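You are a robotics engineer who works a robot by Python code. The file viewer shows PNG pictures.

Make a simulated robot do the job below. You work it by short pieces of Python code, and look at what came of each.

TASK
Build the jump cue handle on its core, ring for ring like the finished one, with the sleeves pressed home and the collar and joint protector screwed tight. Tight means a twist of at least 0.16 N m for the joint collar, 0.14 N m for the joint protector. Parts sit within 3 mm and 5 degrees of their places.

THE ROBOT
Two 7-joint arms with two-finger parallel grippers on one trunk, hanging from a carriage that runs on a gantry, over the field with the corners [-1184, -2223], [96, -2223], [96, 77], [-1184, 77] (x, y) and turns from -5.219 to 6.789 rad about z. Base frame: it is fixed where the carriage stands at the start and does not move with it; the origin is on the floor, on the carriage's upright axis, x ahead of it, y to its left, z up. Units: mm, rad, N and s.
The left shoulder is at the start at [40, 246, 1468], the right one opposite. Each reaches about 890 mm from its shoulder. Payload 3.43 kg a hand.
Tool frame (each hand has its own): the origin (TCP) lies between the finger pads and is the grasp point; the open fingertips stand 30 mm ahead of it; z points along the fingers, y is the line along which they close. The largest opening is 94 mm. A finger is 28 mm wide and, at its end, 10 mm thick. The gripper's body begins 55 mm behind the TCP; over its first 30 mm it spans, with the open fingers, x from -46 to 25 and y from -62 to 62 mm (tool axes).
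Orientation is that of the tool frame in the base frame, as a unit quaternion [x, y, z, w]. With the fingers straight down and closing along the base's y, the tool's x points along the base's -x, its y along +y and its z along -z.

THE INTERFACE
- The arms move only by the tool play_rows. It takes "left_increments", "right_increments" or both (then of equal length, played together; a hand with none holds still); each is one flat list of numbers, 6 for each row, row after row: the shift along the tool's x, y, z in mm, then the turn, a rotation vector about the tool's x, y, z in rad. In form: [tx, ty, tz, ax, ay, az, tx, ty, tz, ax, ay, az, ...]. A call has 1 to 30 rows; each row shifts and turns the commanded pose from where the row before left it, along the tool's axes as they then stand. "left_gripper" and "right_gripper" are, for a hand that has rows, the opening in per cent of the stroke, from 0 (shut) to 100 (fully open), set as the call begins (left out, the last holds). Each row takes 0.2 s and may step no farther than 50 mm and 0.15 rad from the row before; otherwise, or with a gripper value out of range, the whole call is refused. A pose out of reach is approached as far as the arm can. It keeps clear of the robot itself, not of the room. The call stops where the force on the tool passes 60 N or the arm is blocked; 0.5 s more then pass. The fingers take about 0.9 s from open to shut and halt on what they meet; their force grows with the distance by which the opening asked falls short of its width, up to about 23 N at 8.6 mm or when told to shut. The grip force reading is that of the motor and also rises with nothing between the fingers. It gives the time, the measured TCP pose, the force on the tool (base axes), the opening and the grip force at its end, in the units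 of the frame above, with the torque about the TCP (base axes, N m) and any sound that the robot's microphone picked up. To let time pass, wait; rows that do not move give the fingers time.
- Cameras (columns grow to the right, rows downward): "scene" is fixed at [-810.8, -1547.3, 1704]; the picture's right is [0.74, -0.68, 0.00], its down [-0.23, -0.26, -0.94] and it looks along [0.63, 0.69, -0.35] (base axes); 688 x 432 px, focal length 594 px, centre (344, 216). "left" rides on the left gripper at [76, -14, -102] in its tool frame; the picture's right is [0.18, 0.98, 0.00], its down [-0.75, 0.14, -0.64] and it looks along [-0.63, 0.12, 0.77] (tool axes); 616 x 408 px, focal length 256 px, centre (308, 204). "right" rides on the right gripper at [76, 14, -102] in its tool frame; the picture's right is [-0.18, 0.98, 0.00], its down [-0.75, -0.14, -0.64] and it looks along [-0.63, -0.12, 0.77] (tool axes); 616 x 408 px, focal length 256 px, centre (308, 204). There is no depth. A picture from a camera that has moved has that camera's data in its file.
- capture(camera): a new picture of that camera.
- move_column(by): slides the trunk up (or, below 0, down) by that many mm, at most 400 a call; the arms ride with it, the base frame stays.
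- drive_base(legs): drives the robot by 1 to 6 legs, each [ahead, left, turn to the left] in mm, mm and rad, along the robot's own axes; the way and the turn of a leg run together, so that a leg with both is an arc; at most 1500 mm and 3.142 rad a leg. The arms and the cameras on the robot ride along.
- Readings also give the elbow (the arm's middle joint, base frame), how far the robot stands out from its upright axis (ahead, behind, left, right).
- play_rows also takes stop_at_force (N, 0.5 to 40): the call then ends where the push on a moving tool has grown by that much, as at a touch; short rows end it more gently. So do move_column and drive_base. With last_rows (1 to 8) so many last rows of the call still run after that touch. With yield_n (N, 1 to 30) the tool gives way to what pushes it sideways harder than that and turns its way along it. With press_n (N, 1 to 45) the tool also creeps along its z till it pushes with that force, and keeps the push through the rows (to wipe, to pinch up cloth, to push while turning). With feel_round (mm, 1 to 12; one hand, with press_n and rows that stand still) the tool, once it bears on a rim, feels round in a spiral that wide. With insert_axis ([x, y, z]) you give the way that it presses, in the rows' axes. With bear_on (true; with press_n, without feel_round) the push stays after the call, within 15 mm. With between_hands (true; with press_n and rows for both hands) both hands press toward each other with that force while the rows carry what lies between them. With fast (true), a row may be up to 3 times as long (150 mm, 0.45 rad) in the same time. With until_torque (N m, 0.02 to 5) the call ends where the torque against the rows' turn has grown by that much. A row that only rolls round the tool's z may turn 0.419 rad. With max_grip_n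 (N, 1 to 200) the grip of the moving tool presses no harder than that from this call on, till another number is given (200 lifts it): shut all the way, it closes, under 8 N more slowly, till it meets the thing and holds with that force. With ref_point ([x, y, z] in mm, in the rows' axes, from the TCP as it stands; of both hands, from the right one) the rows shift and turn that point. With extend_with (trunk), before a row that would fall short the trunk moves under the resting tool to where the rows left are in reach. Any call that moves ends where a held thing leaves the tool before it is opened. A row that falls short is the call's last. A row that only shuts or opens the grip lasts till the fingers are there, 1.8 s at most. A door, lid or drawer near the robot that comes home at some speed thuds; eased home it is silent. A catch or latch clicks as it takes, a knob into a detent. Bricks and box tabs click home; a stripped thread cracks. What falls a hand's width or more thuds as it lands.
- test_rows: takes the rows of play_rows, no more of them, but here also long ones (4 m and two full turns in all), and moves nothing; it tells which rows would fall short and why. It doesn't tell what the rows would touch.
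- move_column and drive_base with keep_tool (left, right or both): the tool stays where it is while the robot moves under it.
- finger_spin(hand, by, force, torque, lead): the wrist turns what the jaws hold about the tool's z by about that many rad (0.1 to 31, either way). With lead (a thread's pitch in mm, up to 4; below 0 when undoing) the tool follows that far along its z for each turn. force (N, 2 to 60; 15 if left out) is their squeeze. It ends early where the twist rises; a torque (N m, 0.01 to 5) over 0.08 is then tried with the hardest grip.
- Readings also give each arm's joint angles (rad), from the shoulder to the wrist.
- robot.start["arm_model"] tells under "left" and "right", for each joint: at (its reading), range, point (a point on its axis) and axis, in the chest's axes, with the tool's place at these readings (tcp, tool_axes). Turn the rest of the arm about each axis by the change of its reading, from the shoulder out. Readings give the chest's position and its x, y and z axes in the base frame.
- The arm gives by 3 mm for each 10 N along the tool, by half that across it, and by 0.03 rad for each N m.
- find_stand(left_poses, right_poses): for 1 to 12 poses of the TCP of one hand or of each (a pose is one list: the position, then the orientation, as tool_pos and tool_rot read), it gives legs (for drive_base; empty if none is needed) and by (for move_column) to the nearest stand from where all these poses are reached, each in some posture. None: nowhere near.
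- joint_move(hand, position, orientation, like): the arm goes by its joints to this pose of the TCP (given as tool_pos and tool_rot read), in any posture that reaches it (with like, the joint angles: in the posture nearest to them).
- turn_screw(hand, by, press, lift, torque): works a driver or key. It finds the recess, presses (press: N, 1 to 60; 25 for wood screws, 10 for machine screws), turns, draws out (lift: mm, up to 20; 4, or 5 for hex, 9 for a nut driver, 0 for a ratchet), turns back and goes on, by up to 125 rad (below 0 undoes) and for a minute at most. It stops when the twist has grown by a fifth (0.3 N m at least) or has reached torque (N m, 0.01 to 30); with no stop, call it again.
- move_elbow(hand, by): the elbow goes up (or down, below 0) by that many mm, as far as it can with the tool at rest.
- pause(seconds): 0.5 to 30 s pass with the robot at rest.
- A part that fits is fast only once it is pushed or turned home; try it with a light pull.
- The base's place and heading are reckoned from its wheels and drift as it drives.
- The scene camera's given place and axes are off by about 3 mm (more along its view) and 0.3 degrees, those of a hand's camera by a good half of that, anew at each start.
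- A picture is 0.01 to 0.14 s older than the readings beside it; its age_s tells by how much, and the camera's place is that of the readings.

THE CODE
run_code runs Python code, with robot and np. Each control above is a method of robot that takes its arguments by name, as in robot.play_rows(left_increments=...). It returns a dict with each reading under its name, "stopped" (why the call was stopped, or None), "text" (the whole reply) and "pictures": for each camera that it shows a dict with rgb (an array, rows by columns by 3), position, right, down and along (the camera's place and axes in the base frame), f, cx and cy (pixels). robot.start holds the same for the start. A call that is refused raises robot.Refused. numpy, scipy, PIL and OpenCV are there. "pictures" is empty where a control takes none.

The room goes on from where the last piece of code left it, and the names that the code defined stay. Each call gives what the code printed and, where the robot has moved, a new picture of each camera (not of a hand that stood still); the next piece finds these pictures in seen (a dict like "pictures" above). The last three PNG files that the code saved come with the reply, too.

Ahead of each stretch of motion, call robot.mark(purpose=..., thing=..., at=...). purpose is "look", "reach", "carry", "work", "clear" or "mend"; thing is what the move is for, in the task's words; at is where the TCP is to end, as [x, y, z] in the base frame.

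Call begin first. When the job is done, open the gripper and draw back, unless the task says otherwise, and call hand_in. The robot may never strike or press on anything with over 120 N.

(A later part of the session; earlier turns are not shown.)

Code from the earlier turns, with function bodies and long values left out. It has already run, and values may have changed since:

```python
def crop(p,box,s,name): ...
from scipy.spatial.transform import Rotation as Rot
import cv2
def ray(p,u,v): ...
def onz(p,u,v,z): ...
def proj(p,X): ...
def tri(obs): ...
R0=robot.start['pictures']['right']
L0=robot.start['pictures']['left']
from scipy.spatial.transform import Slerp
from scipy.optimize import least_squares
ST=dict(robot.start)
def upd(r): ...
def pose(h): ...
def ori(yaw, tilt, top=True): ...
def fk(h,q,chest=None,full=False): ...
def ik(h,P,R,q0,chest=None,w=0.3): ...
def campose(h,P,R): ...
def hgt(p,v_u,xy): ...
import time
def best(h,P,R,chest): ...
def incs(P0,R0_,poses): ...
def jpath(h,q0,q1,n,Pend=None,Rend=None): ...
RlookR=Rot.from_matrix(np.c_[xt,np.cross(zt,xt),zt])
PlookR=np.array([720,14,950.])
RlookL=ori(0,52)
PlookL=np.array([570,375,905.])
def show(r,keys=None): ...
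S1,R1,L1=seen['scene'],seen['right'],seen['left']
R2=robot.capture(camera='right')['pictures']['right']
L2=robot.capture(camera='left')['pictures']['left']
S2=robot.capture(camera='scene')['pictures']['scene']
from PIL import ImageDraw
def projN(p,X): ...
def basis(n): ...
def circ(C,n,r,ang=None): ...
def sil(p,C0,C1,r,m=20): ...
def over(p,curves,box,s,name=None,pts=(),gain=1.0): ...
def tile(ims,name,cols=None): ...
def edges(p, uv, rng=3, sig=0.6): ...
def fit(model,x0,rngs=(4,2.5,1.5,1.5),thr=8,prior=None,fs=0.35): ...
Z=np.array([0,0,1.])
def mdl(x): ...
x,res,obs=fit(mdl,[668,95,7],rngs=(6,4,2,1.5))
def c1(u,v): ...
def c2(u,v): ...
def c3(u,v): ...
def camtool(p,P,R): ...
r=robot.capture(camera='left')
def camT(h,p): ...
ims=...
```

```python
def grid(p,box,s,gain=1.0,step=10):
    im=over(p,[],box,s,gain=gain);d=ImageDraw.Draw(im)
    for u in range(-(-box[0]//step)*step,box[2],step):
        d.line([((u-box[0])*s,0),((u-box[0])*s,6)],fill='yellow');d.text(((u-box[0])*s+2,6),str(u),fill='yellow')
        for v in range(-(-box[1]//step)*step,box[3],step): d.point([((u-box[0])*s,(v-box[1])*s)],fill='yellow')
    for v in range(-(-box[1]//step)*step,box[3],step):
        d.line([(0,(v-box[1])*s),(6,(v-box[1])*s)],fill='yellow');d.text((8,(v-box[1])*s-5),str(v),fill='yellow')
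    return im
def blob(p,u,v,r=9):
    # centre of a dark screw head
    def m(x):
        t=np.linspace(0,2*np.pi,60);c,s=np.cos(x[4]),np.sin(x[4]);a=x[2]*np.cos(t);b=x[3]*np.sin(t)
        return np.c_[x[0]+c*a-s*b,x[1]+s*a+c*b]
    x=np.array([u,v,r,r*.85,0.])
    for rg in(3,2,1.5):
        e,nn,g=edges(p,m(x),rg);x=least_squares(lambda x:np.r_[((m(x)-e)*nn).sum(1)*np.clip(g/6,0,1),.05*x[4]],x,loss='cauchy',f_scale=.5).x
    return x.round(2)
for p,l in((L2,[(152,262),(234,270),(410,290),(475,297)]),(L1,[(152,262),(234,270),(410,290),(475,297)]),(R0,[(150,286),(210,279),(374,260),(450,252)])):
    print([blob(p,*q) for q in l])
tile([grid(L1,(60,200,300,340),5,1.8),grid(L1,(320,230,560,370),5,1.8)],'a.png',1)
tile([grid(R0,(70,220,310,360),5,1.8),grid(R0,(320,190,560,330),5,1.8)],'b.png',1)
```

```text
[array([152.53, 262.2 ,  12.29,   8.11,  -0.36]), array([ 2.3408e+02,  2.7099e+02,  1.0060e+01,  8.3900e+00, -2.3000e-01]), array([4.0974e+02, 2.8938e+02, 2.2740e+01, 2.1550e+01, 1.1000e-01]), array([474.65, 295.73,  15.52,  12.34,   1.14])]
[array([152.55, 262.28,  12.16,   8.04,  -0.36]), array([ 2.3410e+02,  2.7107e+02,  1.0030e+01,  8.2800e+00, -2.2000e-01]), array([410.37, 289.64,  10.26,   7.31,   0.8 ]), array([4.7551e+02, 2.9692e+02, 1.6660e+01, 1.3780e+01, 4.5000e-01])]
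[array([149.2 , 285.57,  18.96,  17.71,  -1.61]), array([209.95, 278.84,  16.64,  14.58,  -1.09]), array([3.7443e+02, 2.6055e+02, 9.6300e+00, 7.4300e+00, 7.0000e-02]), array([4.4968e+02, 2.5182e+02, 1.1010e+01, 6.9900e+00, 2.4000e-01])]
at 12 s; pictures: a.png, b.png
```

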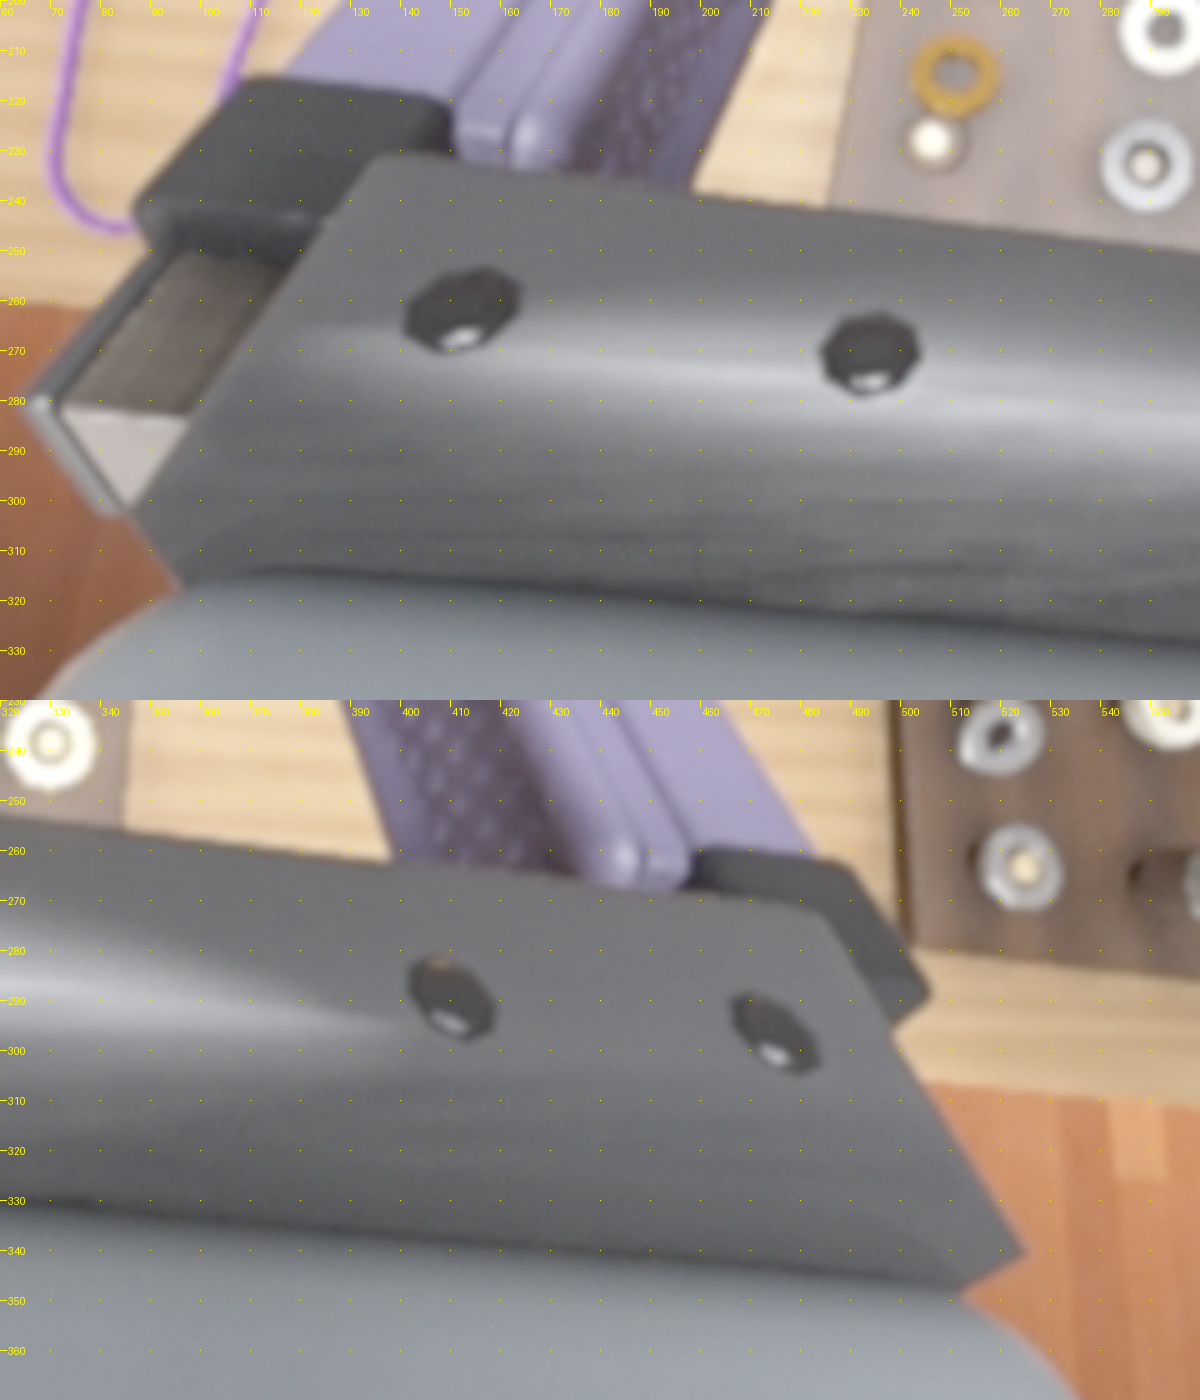

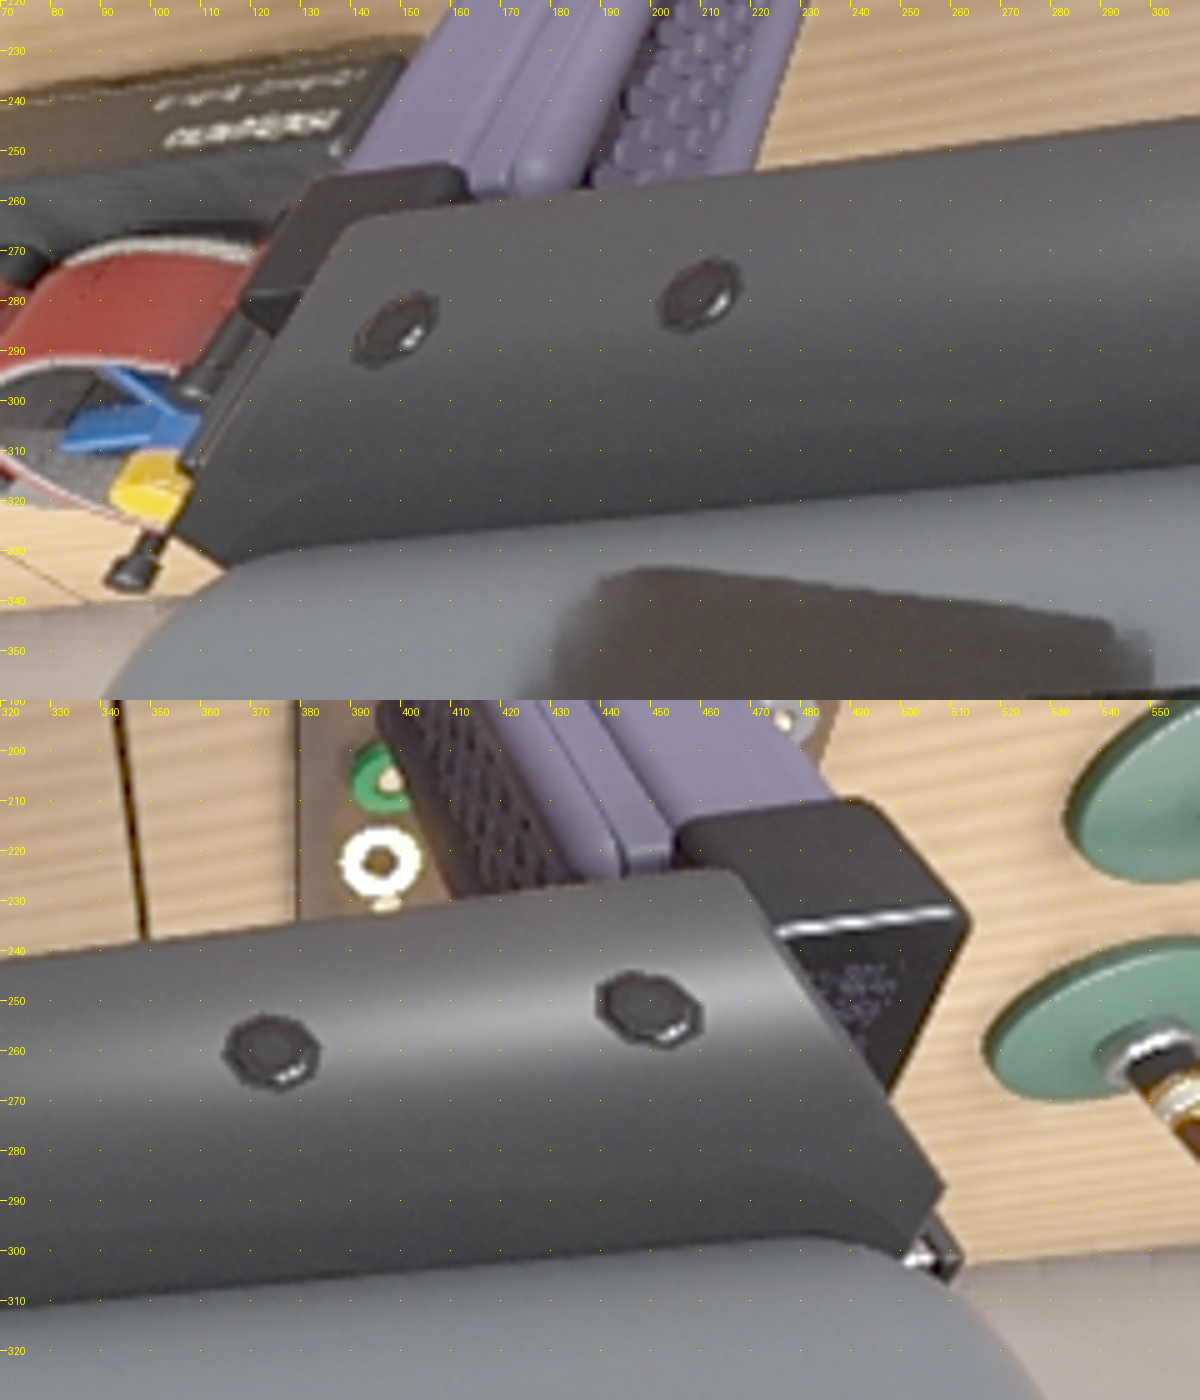

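```python
HE={'left':np.zeros(6),'right':np.zeros(6)}
def cam(h,P,R,he=None,rgb=None):
    he=HE[h] if he is None else he
    c=campose(h,np.zeros(3),Rot.identity());D=Rot.from_rotvec(he[3:]);o=dict(f=255.6,cx=308.,cy=204.,h=h,P=np.array(P,float),R=R)
    o['position']=np.array(P,float)+R.apply(c['position']+he[:3])
    for k in('right','down','along'): o[k]=(R*D).apply(c[k])
    if rgb is not None:o['rgb']=rgb
    return o
def rotfromcam(h,p):
    c=campose(h,np.zeros(3),Rot.identity())
    A=np.c_[p['right'],p['down'],p['along']];B=np.c_[c['right'],c['down'],c['along']];return Rot.from_matrix(A@B.T)
PICS={'L1':('left',np.array([570.5,375.5,1121.7]),rotfromcam('left',L1),L1['rgb']),'R1':('right',np.array([720.2,13.6,1167.7]),rotfromcam('right',R1),R1['rgb']),
      'L2':('left',*pose('left'),L2['rgb']),'R2':('right',*pose('right'),R2['rgb'])}
for k,p in(('L1',L1),('R1',R1),('L2',L2),('R2',R2)):
    h,P,R,_=PICS[k];print(k,(p['position']-cam(h,P,R)['position']).round(1),((RlookL if h=='left' else RlookR).inv()*R).as_rotvec().round(4),((RlookL if h=='left' else RlookR).inv()*rotfromcam(h,p)).as_rotvec().round(4))
GF={'left':[(152.5,262.2),(475.2,296.6),(234.1,271.0),(410.2,289.5),(135,230),(484,272),(85.5,302),(525,340.5),(223,126),(395.3,155.8),(223.8,171.7),(378.3,193.7)],
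    'right':[(149.3,286),(449.7,251.8),(210,279),(374.4,260.5),(140,263.5),(467,223.5),(104.5,326),(509,287.5),(222.5,155.5),(389.7,126.3),(238.8,192.5),(388.3,169.2)]}
def d1(u,v): return ('L1',215+u/6,90+v/6)
def d2(u,v): return ('L2',170+u/5,v/5)
def d3(u,v): return ('R1',396+u/4,v/4)
TP=dict(purple=[d1(267,350),d2(404,310),d3(490,665)],orange=[d1(228,579),d2(343,635),d3(512,815)],S2=[d1(731,429),d2(1078,460),d3(797,603)],
   red=[d1(488,460),d2(731,487),d3(630,692)],G2=[d1(700,588),d2(1038,680),d3(822,752)],black=[d1(446,858),d2(680,1055),d3(645,995)],
   G3=[d1(689,890),d2(1047,1116),d3(858,1027)],maple=[d1(786,155),d2(1185,12),d3(638,412)],corner=[d1(221,52),d3(450,460),('R2',340+778/7,618/7)][:2],
   flange=[('R2',466+237/4,150+348/4),('L2',466+303/4,90+(935-600)/4)],mflange=[('R2',340+1000/7,222/7),('L2',513,43)][:2])
del TP['mflange']
def BA(TP,verbose=True):
    names=list(TP);pk=sorted({o[0] for n in names for o in TP[n]})
    X0=[tri([(cam(*PICS[k][:3]),u,v) for k,u,v in TP[n]])[0] for n in names]
    g0=np.array([[22,35,-60],[22,18,-60],[20,40,-55],[22,40,-70],[14,48,30]],float)
    x0=np.r_[HE['left'],HE['right'],g0.ravel(),np.ravel(X0),np.zeros(6*len(pk))]
    def f(x):
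        he={'left':x[:6],'right':x[6:12]};g=x[12:27].reshape(5,3);X=x[27:27+3*len(names)].reshape(-1,3);dp=x[27+3*len(names):].reshape(-1,6);o=[]
        G=np.array([q*[1,s,1] for q in list(g)+[g[4]*[-1,1,1]] for s in(-1,1)])
        for h in he:
            w=np.array([.3]*4+[1]*4+[.8]*4)[:,None]
            o+=[((projN(cam(h,np.zeros(3),Rot.identity(),he[h]),G)-GF[h])/w).ravel(),he[h][:3]/1.8,he[h][3:]/.003]
        o.append([(g[4,0]-14)/.7,(g[4,2]-30)/.7,(g[4,1]-47.5)/1.])
        C={k:cam(PICS[k][0],PICS[k][1]+dp[i,:3],PICS[k][2]*Rot.from_rotvec(dp[i,3:]),he[PICS[k][0]]) for i,k in enumerate(pk)}
        for n,Xn in zip(names,X):
            for k,u,v in TP[n]: o.append((projN(C[k],Xn)-[u,v])/.35)
        o.append((dp/[.5,.5,.5,.0015,.0015,.0015]).ravel())
        return np.concatenate(o)
    s=least_squares(f,x0,loss='soft_l1',f_scale=2);x=s.x
    sd=np.sqrt(np.diag(np.linalg.pinv(s.jac.T@s.jac)))
    if verbose:
        print('L',x[:3].round(2),x[3:6].round(4),'R',x[6:9].round(2),x[9:12].round(4),'sd',sd[:12].round(3),'rms',np.sqrt(np.mean(s.fun**2)).round(2));print(x[12:27].reshape(5,3).round(1))
        for n,Xn in zip(names,x[27:27+3*len(names)].reshape(-1,3)):print(n,Xn.round(1))
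        for k,d in zip(pk,x[27+3*len(names):].reshape(-1,6)):print(k,d[:3].round(1),d[3:].round(4))
    return x
x=BA(TP);HE['left']=x[:6].copy();HE['right']=x[6:12].copy()
```

```text
L1 [-0.1  0.7  1.7] [0.0008 0.0053 0.002 ] [0.0008 0.0053 0.002 ]
R1 [-0.   0.3 -0.5] [-0.0013  0.0025 -0.0011] [-0.0013  0.0025 -0.0011]
L2 [0.6 1.1 1.7] [-0.0009  0.0036 -0.0027] [-0.0003  0.005  -0.0018]
R2 [-0.8 -0.   1.2] [ 0.0005  0.0022 -0.0013] [-0.0013  0.0012 -0.0017]
L [ 0.78 -0.26  1.67] [-0.0002  0.0013  0.0015] R [ 2.49  1.18 -2.64] [-0.0008  0.0001 -0.0009] sd [0.611 0.33  0.84  0.001 0.002 0.002 0.606 0.37  0.871 0.001 0.002 0.002] rms 0.45
[[ 24.2  40.1 -64.6]
 [ 24.   22.  -64.5]
 [ 23.7  48.2 -55.6]
 [ 23.3  48.1 -74.6]
 [ 14.1  48.4  29.8]]
purple [734.2 437.8 788.4]
orange [658.8 437.6 788.9]
S2 [734.1 287.9 785.7]
red [711.3 364.8 783.8]
G2 [680.8 292.3 781.2]
black [583.5 362.8 797.3]
G3 [583.9 287.7 787.4]
maple [810.2 287.5 826.9]
corner [845.6 470.8 770.9]
flange [665.2 102.2 792.9]
L1 [-0.2 -0.1  0. ] [-0.0001 -0.0005 -0.0003]
L2 [1.  0.2 0.1] [ 0.0014  0.0007 -0.0007]
R1 [ 0.1  0.  -0.1] [-0.0001  0.0004 -0.0004]
R2 [-0.7 -0.2 -0.1] [-0.0007 -0.0005  0.0004]
at 12 s; pictures: none, as the robot has not moved
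```

```python
def pic(k):
    h,P,R,rgb=PICS[k];return cam(h,P,R,rgb=rgb)
def nvec(a,b): 
    v=np.array([a,b,np.sqrt(max(1e-6,1-a*a-b*b))]);return v/np.linalg.norm(v)
def visarcs(p,C,n,r,t,m=24):
    # C: centre of the top face. Far half of the top rim and near half of the bottom rim (the outline)
    a,b,n=basis(n);v=np.array(p['position'])-C;an=np.arctan2(v@b,v@a);s=np.linspace(-1.35,1.35,m)
    return [circ(C,n,r,an+np.pi+s),circ(C-n*t,n,r,an+s)]
def ringcurves(p,C,n,t,ro=15.7,ri=8.3,hole=True):
    cs=visarcs(p,C,n,ro,t)
    if hole:
        a,b,n=basis(n);v=np.array(p['position'])-C;an=np.arctan2(v@b,v@a);cs.append(circ(C,n,ri,an+np.linspace(-1.35,1.35,14)))
    return cs
def fitring(ps,C,n,t,ro=15.7,ri=8.3,flat=False,freer=False,hole=True,rngs=(3,2,1.5,1.2),prior=None):
    def mdl(x):
        return [(p,c) for p in ps for c in ringcurves(p,x[:3],nvec(x[3],x[4]),t,x[5],x[6],hole)]
    def pr(x):
        o=[(x[5]-ro)*(.3 if freer else 20),(x[6]-ri)*(.3 if freer else 3),*((x[3:5]-n[:2])*(500 if flat else 1)),*((x[:3]-C)*.05)]
        if prior: o+=list(prior(x))
        return np.array(o)
    C=np.array(C,float);n=np.array(n,float)
    x,res,obs=fit(mdl,np.r_[C,n[:2],ro,ri],rngs=rngs,prior=pr)
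    return x[:3],nvec(x[3],x[4]),x[5:],res
def ringview(p,C,n,t,ro=15.7,ri=8.3,half=None,size=360,gain=1.2,extra=()):
    c=projN(p,C-np.array(n)*t/2);d=np.linalg.norm(C-p['position']);half=half or int((24+t*.3)*256/d+3)
    im=over(p,visarcs(p,C,n,ro,t)+[circ(C,n,ri)]+list(extra),(round(c[0])-half,round(c[1])-half,round(c[0])+half,round(c[1])+half),max(1,size//(2*half)),gain=gain);return im
l1,l2,r1,r2=[pic(k) for k in('L1','L2','R1','R2')]
PT={}
ims=[]
for nm,C,n,t,flat,ps in(('purple',[734.2,437.8,789],Z,8,1,[l1,l2,r1]),('orange',[658.8,437.6,789],Z,8,1,[l1,l2,r1]),('black',[583.5,362.8,797],Z,16,1,[l1,l2,r1]),('S2',[734.1,287.9,786],Z,5,1,[l1,l2,r1]),
    ('red',[711.3,364.8,783.8],nvec(-.45,0),8,0,[l1,l2,r1]),('G2',[680.8,292.3,781.2],nvec(.45,.1),5,0,[l1,l2,r1]),('G1',[607,434,781],nvec(.45,-.1),5,0,[l1,l2]),('W1',[635.5,360.5,783.5],nvec(-.45,0),8,0,[l1,l2])):
    o=fitring(ps,C,n,t,flat=flat,freer=flat);PT[nm]=(o[0],o[1],t);print(nm,o[0].round(1),o[1].round(3),np.degrees(np.arccos(o[1][2])).round(1),o[2].round(2),round(o[3],2))
    ims+=[ringview(p,o[0],o[1],t,*o[2],size=340) for p in(l2,r1)]
tile(ims,'a.png',4)
```

```text
purple [735.3 438.2 790.3] [ 0. -0.  1.] 0.0 [14.82  7.38] 0.27
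orange [662.  438.9 782.4] [0. 0. 1.] 0.0 [15.7   5.92] 0.25
black [583.7 361.9 799.3] [-0.  0.  1.] 0.0 [14.9   8.98] 0.21
S2 [733.  287.1 787.6] [ 0. -0.  1.] 0.0 [15.09  5.99] 0.35
red [709.4 364.2 786. ] [-0.424 -0.044  0.905] 25.2 [15.7   8.35] 0.17
G2 [680.6 292.1 782.5] [0.394 0.106 0.913] 24.1 [15.7   8.24] 0.16
G1 [612.6 435.5 768.7] [ 0.378 -0.05   0.924] 22.4 [15.69  9.36] 0.11
W1 [635.7 360.2 778.9] [-0.415  0.042  0.909] 24.7 [16.71  7.58] 0.15
at 12 s; pictures: a.png
```

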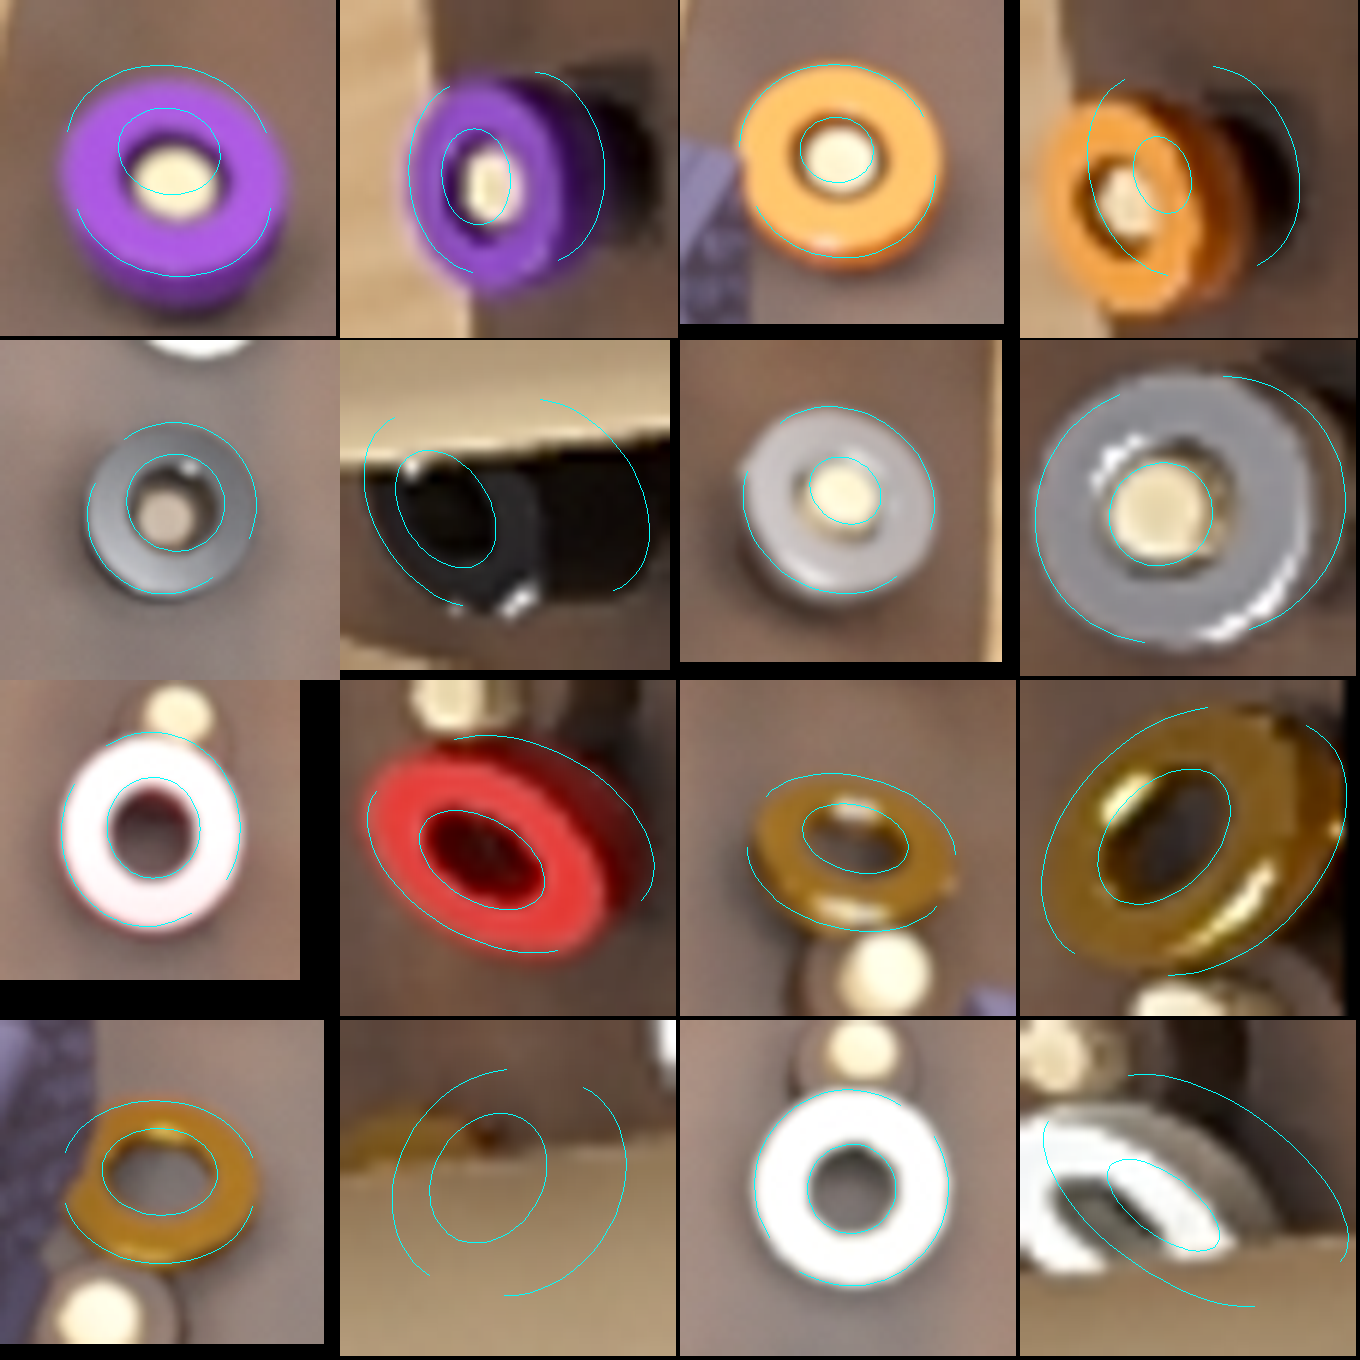

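```python
CMD={'left':(PlookL+[0,0,-1.],RlookL),'right':(PlookR+[0,0,-1.],RlookR)}
def path(P0,R0_,wps,v=35,w=0.12,rad=40,n=None,ease=True):
    # wps: list of (P,R); corners are rounded, speeds per row
    W=[(np.array(P0,float),R0_)]+[(np.array(p,float),r) for p,r in wps]
    L=[max(np.linalg.norm(b[0]-a[0])/v,(a[1].inv()*b[1]).magnitude()/w,1e-3) for a,b in zip(W,W[1:])];T=np.r_[0,np.cumsum(L)]
    sl=Slerp(T,Rot.concatenate([r for _,r in W]));Ps=np.array([p for p,_ in W])
    rads=np.broadcast_to(rad,len(W)-2) if len(W)>2 else []
    lin=lambda t:np.array([np.interp(t,T,Ps[:,k]) for k in range(3)])
    def at(t):
        for i in range(1,len(W)-1):
            la=np.linalg.norm(Ps[i]-Ps[i-1])+1e-6;lb=np.linalg.norm(Ps[i+1]-Ps[i])+1e-6
            a=min(.5,rads[i-1]/la)*L[i-1];b=min(.5,rads[i-1]/lb)*L[i]
            if a>0 and b>0 and T[i]-a<t<T[i]+b:
                s=(t-T[i]+a)/(a+b);return (1-s)**2*lin(T[i]-a)+2*s*(1-s)*Ps[i]+s*s*lin(T[i]+b),sl(t)
        return lin(t),sl(min(t,T[-1]))
    n=n or int(np.ceil(T[-1]+(2 if ease and T[-1]>1 else 0)))
    sp=np.ones(n)
    if ease and n>=3:
        sp[0]=.5;sp[-1]=.3
        if n>=5: sp[1]=.85;sp[-2]=.65
    ts=np.cumsum(sp)/sp.sum()*T[-1]
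    return [at(t) for t in ts]
def play(left=None,right=None,gl=None,gr=None,test=False,quiet=False,**kw):
    tr={h:list(p) for h,p in(('left',left),('right',right)) if p is not None};n=max(len(p) for p in tr.values())
    for h in tr: tr[h]+=[tr[h][-1]]*(n-len(tr[h]))
    if test:
        k=max(1,-(-n//30));a={h+'_increments':incs(*CMD[h],(tr[h][::-1][::k])[::-1]) for h in tr};t=robot.test_rows(**a)['text'];print('test',n,t);return t
    nch=-(-n//30);per=-(-n//nch)
    for i in range(0,n,per):
        a={h+'_increments':incs(*CMD[h],tr[h][i:i+per]) for h in tr}
        if i==0:
            if gl is not None:a['left_gripper']=float(gl)
            if gr is not None:a['right_gripper']=float(gr)
        r=robot.play_rows(**a,**kw);upd(r)
        for h in tr: CMD[h]=tr[h][i:i+per][-1]
        if r['stopped']: break
    if not quiet: show(r,list(tr))
    for h in tr:
        P,R=pose(h);e=P-CMD[h][0];er=(R*CMD[h][1].inv()).as_rotvec()
        if not quiet: print('  err',h,e.round(1),er.round(4))
        if r['stopped'] or np.linalg.norm(e)>4 or any(k in kw for k in('press_n','yield_n')): CMD[h]=(P,R)
    return r
def go(h,wps,g=None,v=35,w=0.12,rad=40,n=None,ease=True,hold=0,**kw):
    p=path(*CMD[h],wps,v,w,rad,n,ease);p+=[p[-1]]*hold
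    return play(**{h:p,('gl' if h=='left' else 'gr'):g},**kw)
def snap(h,key,r=None):
    p=(r['pictures'].get(h) if r else None) or robot.capture(camera=h)['pictures'][h]
    P,R=pose(h);R=Rot.concatenate([R,rotfromcam(h,p)]).mean();PICS[key]=(h,P,R,p['rgb']);return pic(key)
def tcp_for(G,R,g): return np.array(G,float)-R.apply([g[0],0,g[1]])
Rg=ori(0,50);Pg=tcp_for([583.6,362.8,794],Rg,(-4.5,22.5));print(Pg)
Rr=ori(0,52);Pr=np.array([565,-172,905.])
pl=path(*CMD['left'],[(Pg+[-6,0,38],Rg)],n=16);pr=path(*CMD['right'],[(Pr,Rr)],n=16,w=.14)
t=play(left=pl,right=pr,test=True)
a=np.array(incs(*CMD['right'],pr)).reshape(-1,6);print(np.linalg.norm(a[:,3:],axis=1).max())
```

```text
[569.25654427 362.8        811.90992121]
test 16 every row is in reach
0.11060998208657208
at 12 s; pictures: scene
```

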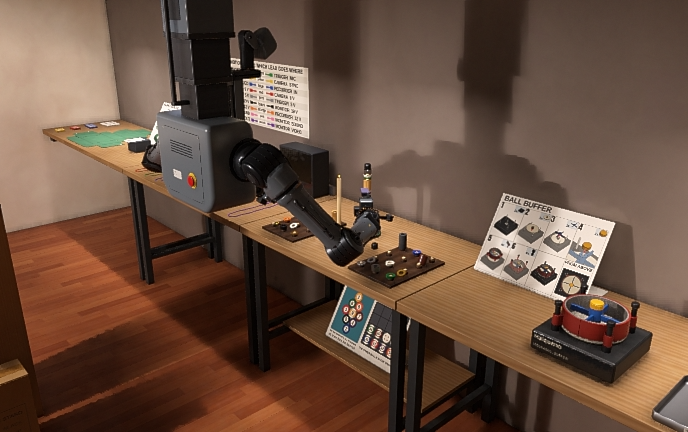

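```python
robot.mark(purpose='reach',thing='black butt sleeve',at=Pg.tolist())
r=play(left=pl,right=pr,gl=55);print(r['left_elbow'],r['right_elbow'],r['chest position'])
l3=snap('left','L3',r);r3=snap('right','R3',r)
o=fitring([l3],[583.6,362.8,797],Z,16,flat=True,freer=True,prior=lambda x:[(x[2]-797)*5]);print(o)
ringview(l3,o[0],o[1],16,*o[2],size=700).save('a.png')
crop(r3,(190,0,450,250),5,'b.png')
```

```text
t 15.3 stopped: None
left [563.0, 360.8, 850.3] F [0.2, 0.5, 1.1] T [0.01, 0.03, -0.01] gap 51.2 g 0.1 q [0.089, 1.08, -0.763, 2.101, 0.054, -0.871, -1.96]
right [565.4, -171.8, 904.9] F [-0.6, 0.2, 0.5] T [0.0, 0.02, 0.0] gap 93.8 g 0.0 q [0.482, 1.114, -1.127, 2.229, 0.042, -1.073, -1.794]
  | left joints allow a turn about the tool's z of: [1.222, -4.189] / right joints allow a turn about the tool's z of: [4.712, -1.92]
  err left [-0.3 -2.   0.4] [0.     0.0035 0.    ]
  err right [ 0.4  0.2 -0.1] [ 0.0027  0.0035 -0.0009]
[170.2, 605.1, 1074.0] [223.3, -468.9, 1100.7] [91.1, 69.3, 1251.1]
(array([584.85584669, 360.3078786 , 796.99932736]), array([8.05310180e-06, 6.80235765e-06, 1.00000000e+00]), array([14.94368845,  8.85351821]), 0.31183243729940757)
at 15 s; pictures: scene, right, left, a.png, b.png
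```

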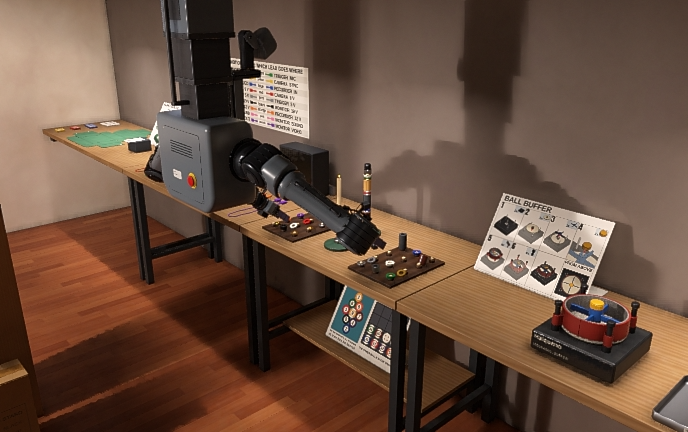

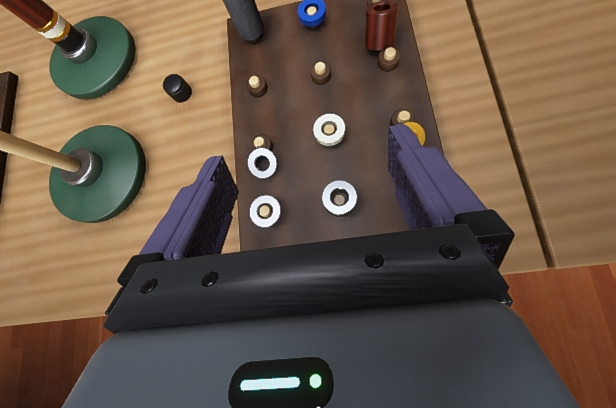

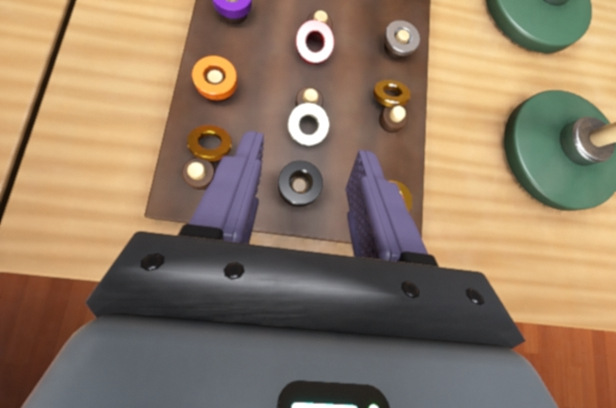

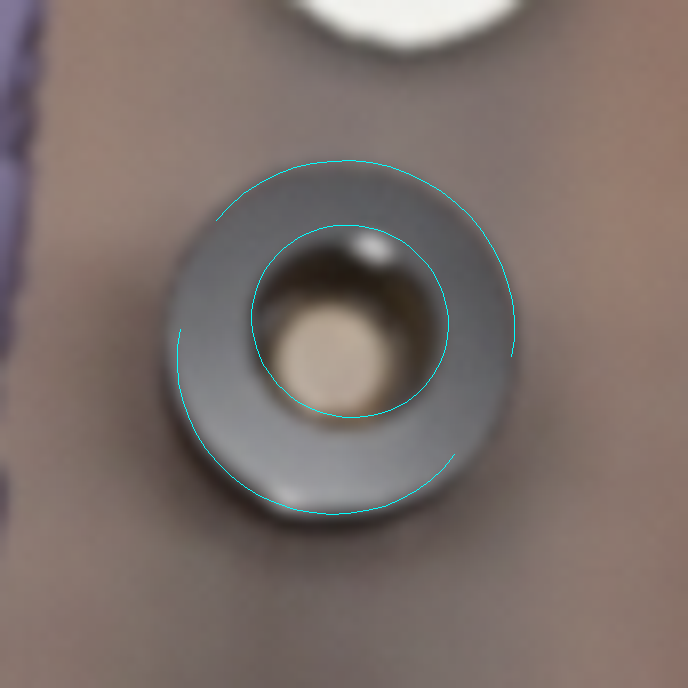

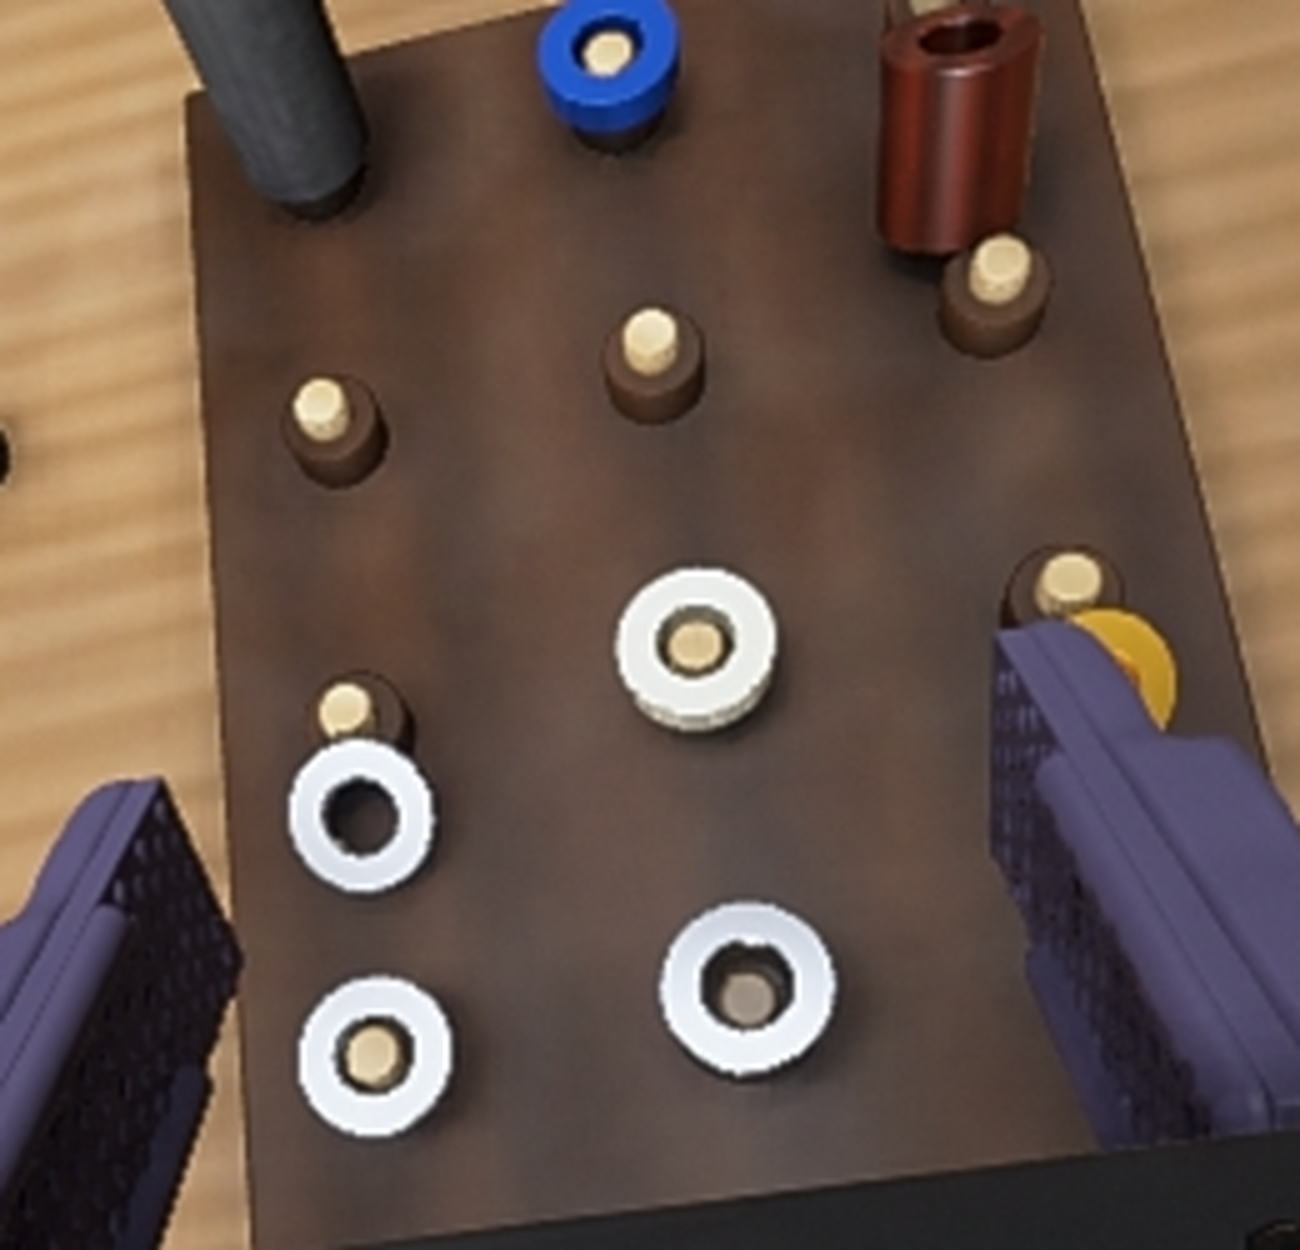

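```python
SIG={'left':1.05,'right':0.55}
def polymask(uv,box,ss=8):
    m=np.zeros(((box[3]-box[1])*ss,(box[2]-box[0])*ss),np.uint8)
    cv2.fillPoly(m,[np.round(((uv-box[:2])*ss-.5)*16).astype(np.int32)],1,shift=4);return m
def shrink(uv,d):
    c=uv.mean(0);v=uv-c;return c+v*(1-d/np.linalg.norm(v,axis=1))[:,None]
def regions(p,C,n,t,ro,ri,box,ss=8):
    P=lambda c,r:projN(p,circ(c,n,r))
    to,bo,ti,bi=P(C,ro),P(C-n*t,ro),P(C,ri),P(C-n*t,ri)
    hull=cv2.convexHull(np.r_[to,bo].astype(np.float32))[:,0].astype(float)
    a,H,i,j=[polymask(shrink(u,.5/ss),box,ss) for u in(to,hull,ti,bi)];H|=a
    out=[]
    for m in(a&(1-i),H&(1-a),i&(1-j),i&j,1-H):
        m=cv2.resize(m.astype(np.float32),(box[2]-box[0],box[3]-box[1]),interpolation=cv2.INTER_AREA)
        out.append(cv2.GaussianBlur(m,(0,0),SIG[p['h']]))
    return out
def fingermask(p,box,gap):
    m=0
    for s in(-1,1):
        X=np.array([[x,s*(gap/2+y),z] for x in(-14.2,14.2) for y,z in((1.3,30),(11,29),(-.2,7),(-.2,-45),(22,-45),(18,0))])
        h=cv2.convexHull(projN(p,p['P']+p['R'].apply(X)).astype(np.float32))[:,0].astype(float);m=m|polymask(h,box,4)
    return cv2.resize(m.astype(np.float32),(box[2]-box[0],box[3]-box[1]),interpolation=cv2.INTER_AREA)
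def sfit(ps,C,n,t,ro=16.,ri=8.5,sC=5.,sn=.3,sr=(.01,.01),st=.01,prior=None,K=3,gap=None,iters=3,masks=None):
    C=np.array(C,float);n=np.array(n,float);a,b,n=basis(n)
    un=lambda x:(x[:3]+C,(n+a*x[3]/20+b*x[4]/20)/np.linalg.norm(n+a*x[3]/20+b*x[4]/20),t+x[7],ro+x[5],ri+x[6])
    x=np.zeros(8);sd=np.r_[np.broadcast_to(sC,3),sn*20,sn*20,sr,st]
    for it in range(iters):
        D=[]
        for ip,p in enumerate(ps):
            c_,n_,t_,ro_,ri_=un(x);uv=projN(p,np.r_[circ(c_,n_,ro_),circ(c_-n_*t_,n_,ro_)])
            box=np.r_[np.maximum(np.floor(uv.min(0))-7,0),np.minimum(np.ceil(uv.max(0))+7,[616,408])].astype(int)
            I=p['rgb'][box[1]:box[3],box[0]:box[2]].astype(float);M=regions(p,*un(x),box)
            bw=(3.5 if it==0 else 2.2)+SIG[p['h']];mx=np.max(M,0);lab=np.argmax(M,0).astype(np.uint8)
            e=(cv2.morphologyEx(lab,cv2.MORPH_GRADIENT,np.ones((2,2),np.uint8))>0)|(mx<.6)
            sel=cv2.distanceTransform((~e).astype(np.uint8),cv2.DIST_L2,3)<=bw
            if gap is not None and gap[ip] is not None: sel&=cv2.dilate((fingermask(p,box,gap[ip])>0.05).astype(np.uint8),np.ones((3,3),np.uint8))==0 if gap[ip]>0 else True
            if masks and masks[ip] is not None: sel&=~masks[ip][box[1]:box[3],box[0]:box[2]]
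            vv,uu=np.nonzero(sel);c0=projN(p,c_)-box[:2];an=np.arctan2(vv+.5-c0[1],uu+.5-c0[0]);rr=np.hypot(vv+.5-c0[1],uu+.5-c0[0]);rr=(rr-rr.mean())/rr.std()
            F=lambda k:np.stack([np.ones_like(an)]+[f(j*an) for j in range(1,k+1) for f in(np.cos,np.sin)],1)
            D.append(dict(p=p,box=box,sel=sel,I=I[sel],B=[np.c_[F(K)],F(K+1),F(K),F(1),F(K+3)],w=np.ones(sel.sum())))
        def res(x,upw=False):
            o=[]
            for d in D:
                M=regions(d['p'],*un(x),d['box']);A=np.concatenate([m[d['sel']][:,None]*B for m,B in zip(M,d['B'])],1);Aw=A*d['w'][:,None]
                co=np.linalg.solve(Aw.T@Aw+.02*np.eye(A.shape[1]),Aw.T@(d['I']*d['w'][:,None]));e=A@co-d['I']
                if upw:
                    m=np.linalg.norm(e,axis=1);d['s']=max(np.median(m),3);d['w']=1/np.sqrt(1+(m/(2.5*d['s']))**2)
                o.append((e*d['w'][:,None]).ravel()/(d['s']*3))
            o.append(x/sd)
            if prior:o.append(np.atleast_1d(prior(*un(x)[:2])))
            return np.concatenate(o)
        for k in range(5):
            r0=res(x,True);r0=res(x)
            J=np.stack([(res(x+np.eye(8)[j]*.15)-res(x-np.eye(8)[j]*.15))/.3 if sd[j]>.011 else np.r_[np.zeros(len(r0))] for j in range(8)],1)
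            Hs=J.T@J+np.diag((sd<=.011)*1e6);dx=-np.linalg.solve(Hs,J.T@r0)
            best=min(((np.sum(res(x+s*dx)**2),s) for s in(0,.5,1,2)));x=x+best[1]*dx
            if best[1]==0 or np.abs(dx).max()<.02:break
    c_,n_,t_,ro_,ri_=un(x)
    return dict(C=c_,n=n_,t=t_,ro=ro_,ri=ri_,s=[round(d['s'],1) for d in D],sd=np.sqrt(np.diag(np.linalg.inv(Hs))))
def pf(nm,o): print(nm,o['C'].round(2),o['n'].round(3),'tilt %.1f t %.2f ro %.2f ri %.2f'%(np.degrees(np.arccos(abs(o['n'][2]))),o['t'],o['ro'],o['ri']),o['s'],o['sd'][:5].round(2))
def sview(p,o,size=340,gain=1.2,extra=()): return ringview(p,o['C'],o['n'],o['t'],o['ro'],o['ri'],size=size,gain=gain,extra=[circ(o['C'],o['n'],o['ro'])]+list(extra))
t0=time.time();ims=[]
for nm,C,t,ps in(('orange',[658.8,437.6,789],8,[l1,l2,l3,r1]),('black',[583.5,362.8,797],16,[l1,l2,l3]),('S2',[734.1,287.9,786],5,[l1,l2,l3,r1])):
    for p in ps:
        o=sfit([p],C,Z,t,sC=[4,4,.01],sn=.0001,sr=(1,1));pf(nm,o);ims.append(sview(p,o))
for nm,u,v,z,t in(('W2',329.3,129,789,8),('S3',265.2,211,786,5),('collar',339.6,197.5,799,18)):
    o=sfit([r3],onz(r3,u,v,z),Z,t,sC=[4,4,.01],sn=.0001,sr=(1,1));pf(nm,o);ims.append(sview(r3,o))
tile(ims,'a.png',4);print(time.time()-t0)
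print((r['pictures']['left']['position']-cam('left',*pose('left'),np.zeros(6))['position']).round(1))
```

```text
orange [658.78 437.65 789.  ] [0. 0. 1.] tilt 0.0 t 8.00 ro 16.60 ri 8.41 [np.float64(5.8)] [0.12 0.1  0.   0.   0.  ]
orange [657.63 437.   789.  ] [0. 0. 1.] tilt 0.0 t 8.00 ro 16.20 ri 7.94 [np.float64(9.1)] [0.07 0.06 0.   0.   0.  ]
orange [658.74 436.3  789.  ] [0. 0. 1.] tilt 0.0 t 8.00 ro 16.22 ri 8.13 [np.float64(7.5)] [0.03 0.03 0.   0.   0.  ]
orange [657.76 439.53 789.  ] [0. 0. 1.] tilt 0.0 t 8.00 ro 16.43 ri 8.14 [np.float64(11.2)] [0.22 0.26 0.   0.   0.  ]
black [583.33 362.94 797.  ] [0. 0. 1.] tilt 0.0 t 16.00 ro 15.67 ri 8.11 [np.float64(5.3)] [0.09 0.09 0.   0.   0.  ]
black [582.33 362.22 797.  ] [0. 0. 1.] tilt 0.0 t 16.00 ro 15.62 ri 8.32 [np.float64(7.6)] [0.07 0.06 0.   0.   0.  ]
black [583.35 360.79 797.  ] [0. 0. 1.] tilt 0.0 t 16.00 ro 16.06 ri 7.95 [np.float64(6.8)] [0.05 0.04 0.   0.   0.  ]
S2 [734.14 287.71 786.  ] [0. 0. 1.] tilt 0.0 t 5.00 ro 16.69 ri 8.77 [np.float64(6.0)] [0.09 0.08 0.   0.   0.  ]
S2 [733.83 286.72 786.  ] [0. 0. 1.] tilt 0.0 t 5.00 ro 15.30 ri 8.49 [np.float64(8.6)] [0.08 0.09 0.   0.   0.  ]
S2 [734.17 285.63 786.  ] [0. 0. 1.] tilt 0.0 t 5.00 ro 16.25 ri 7.73 [np.float64(8.1)] [0.08 0.07 0.   0.   0.  ]
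S2 [733.79 288.31 786.  ] [0. 0. 1.] tilt 0.0 t 5.00 ro 15.89 ri 8.06 [np.float64(11.0)] [0.09 0.11 0.   0.   0.  ]
W2 [ 660.04 -188.51  789.  ] [0. 0. 1.] tilt 0.0 t 8.00 ro 16.28 ri 8.10 [np.float64(12.9)] [0.04 0.04 0.   0.   0.  ]
S3 [ 584.49 -112.91  786.  ] [0. 0. 1.] tilt 0.0 t 5.00 ro 16.15 ri 8.22 [np.float64(10.9)] [0.03 0.03 0.   0.   0.  ]
collar [ 584.36 -188.51  799.  ] [0. 0. 1.] tilt 0.0 t 18.00 ro 16.00 ri 8.59 [np.float64(11.5)] [0.02 0.02 0.   0.   0.  ]
4.852708578109741
Traceback (most recent call last):
  File "code18", line 70, in <module>
    print((r['pictures']['left']['position']-cam('left',*pose('left'),np.zeros(6))['position']).round(1))
           ~~~~~~~~~~~~~^^^^^^^^
KeyError: 'left'
at 15 s; pictures: a.png
```

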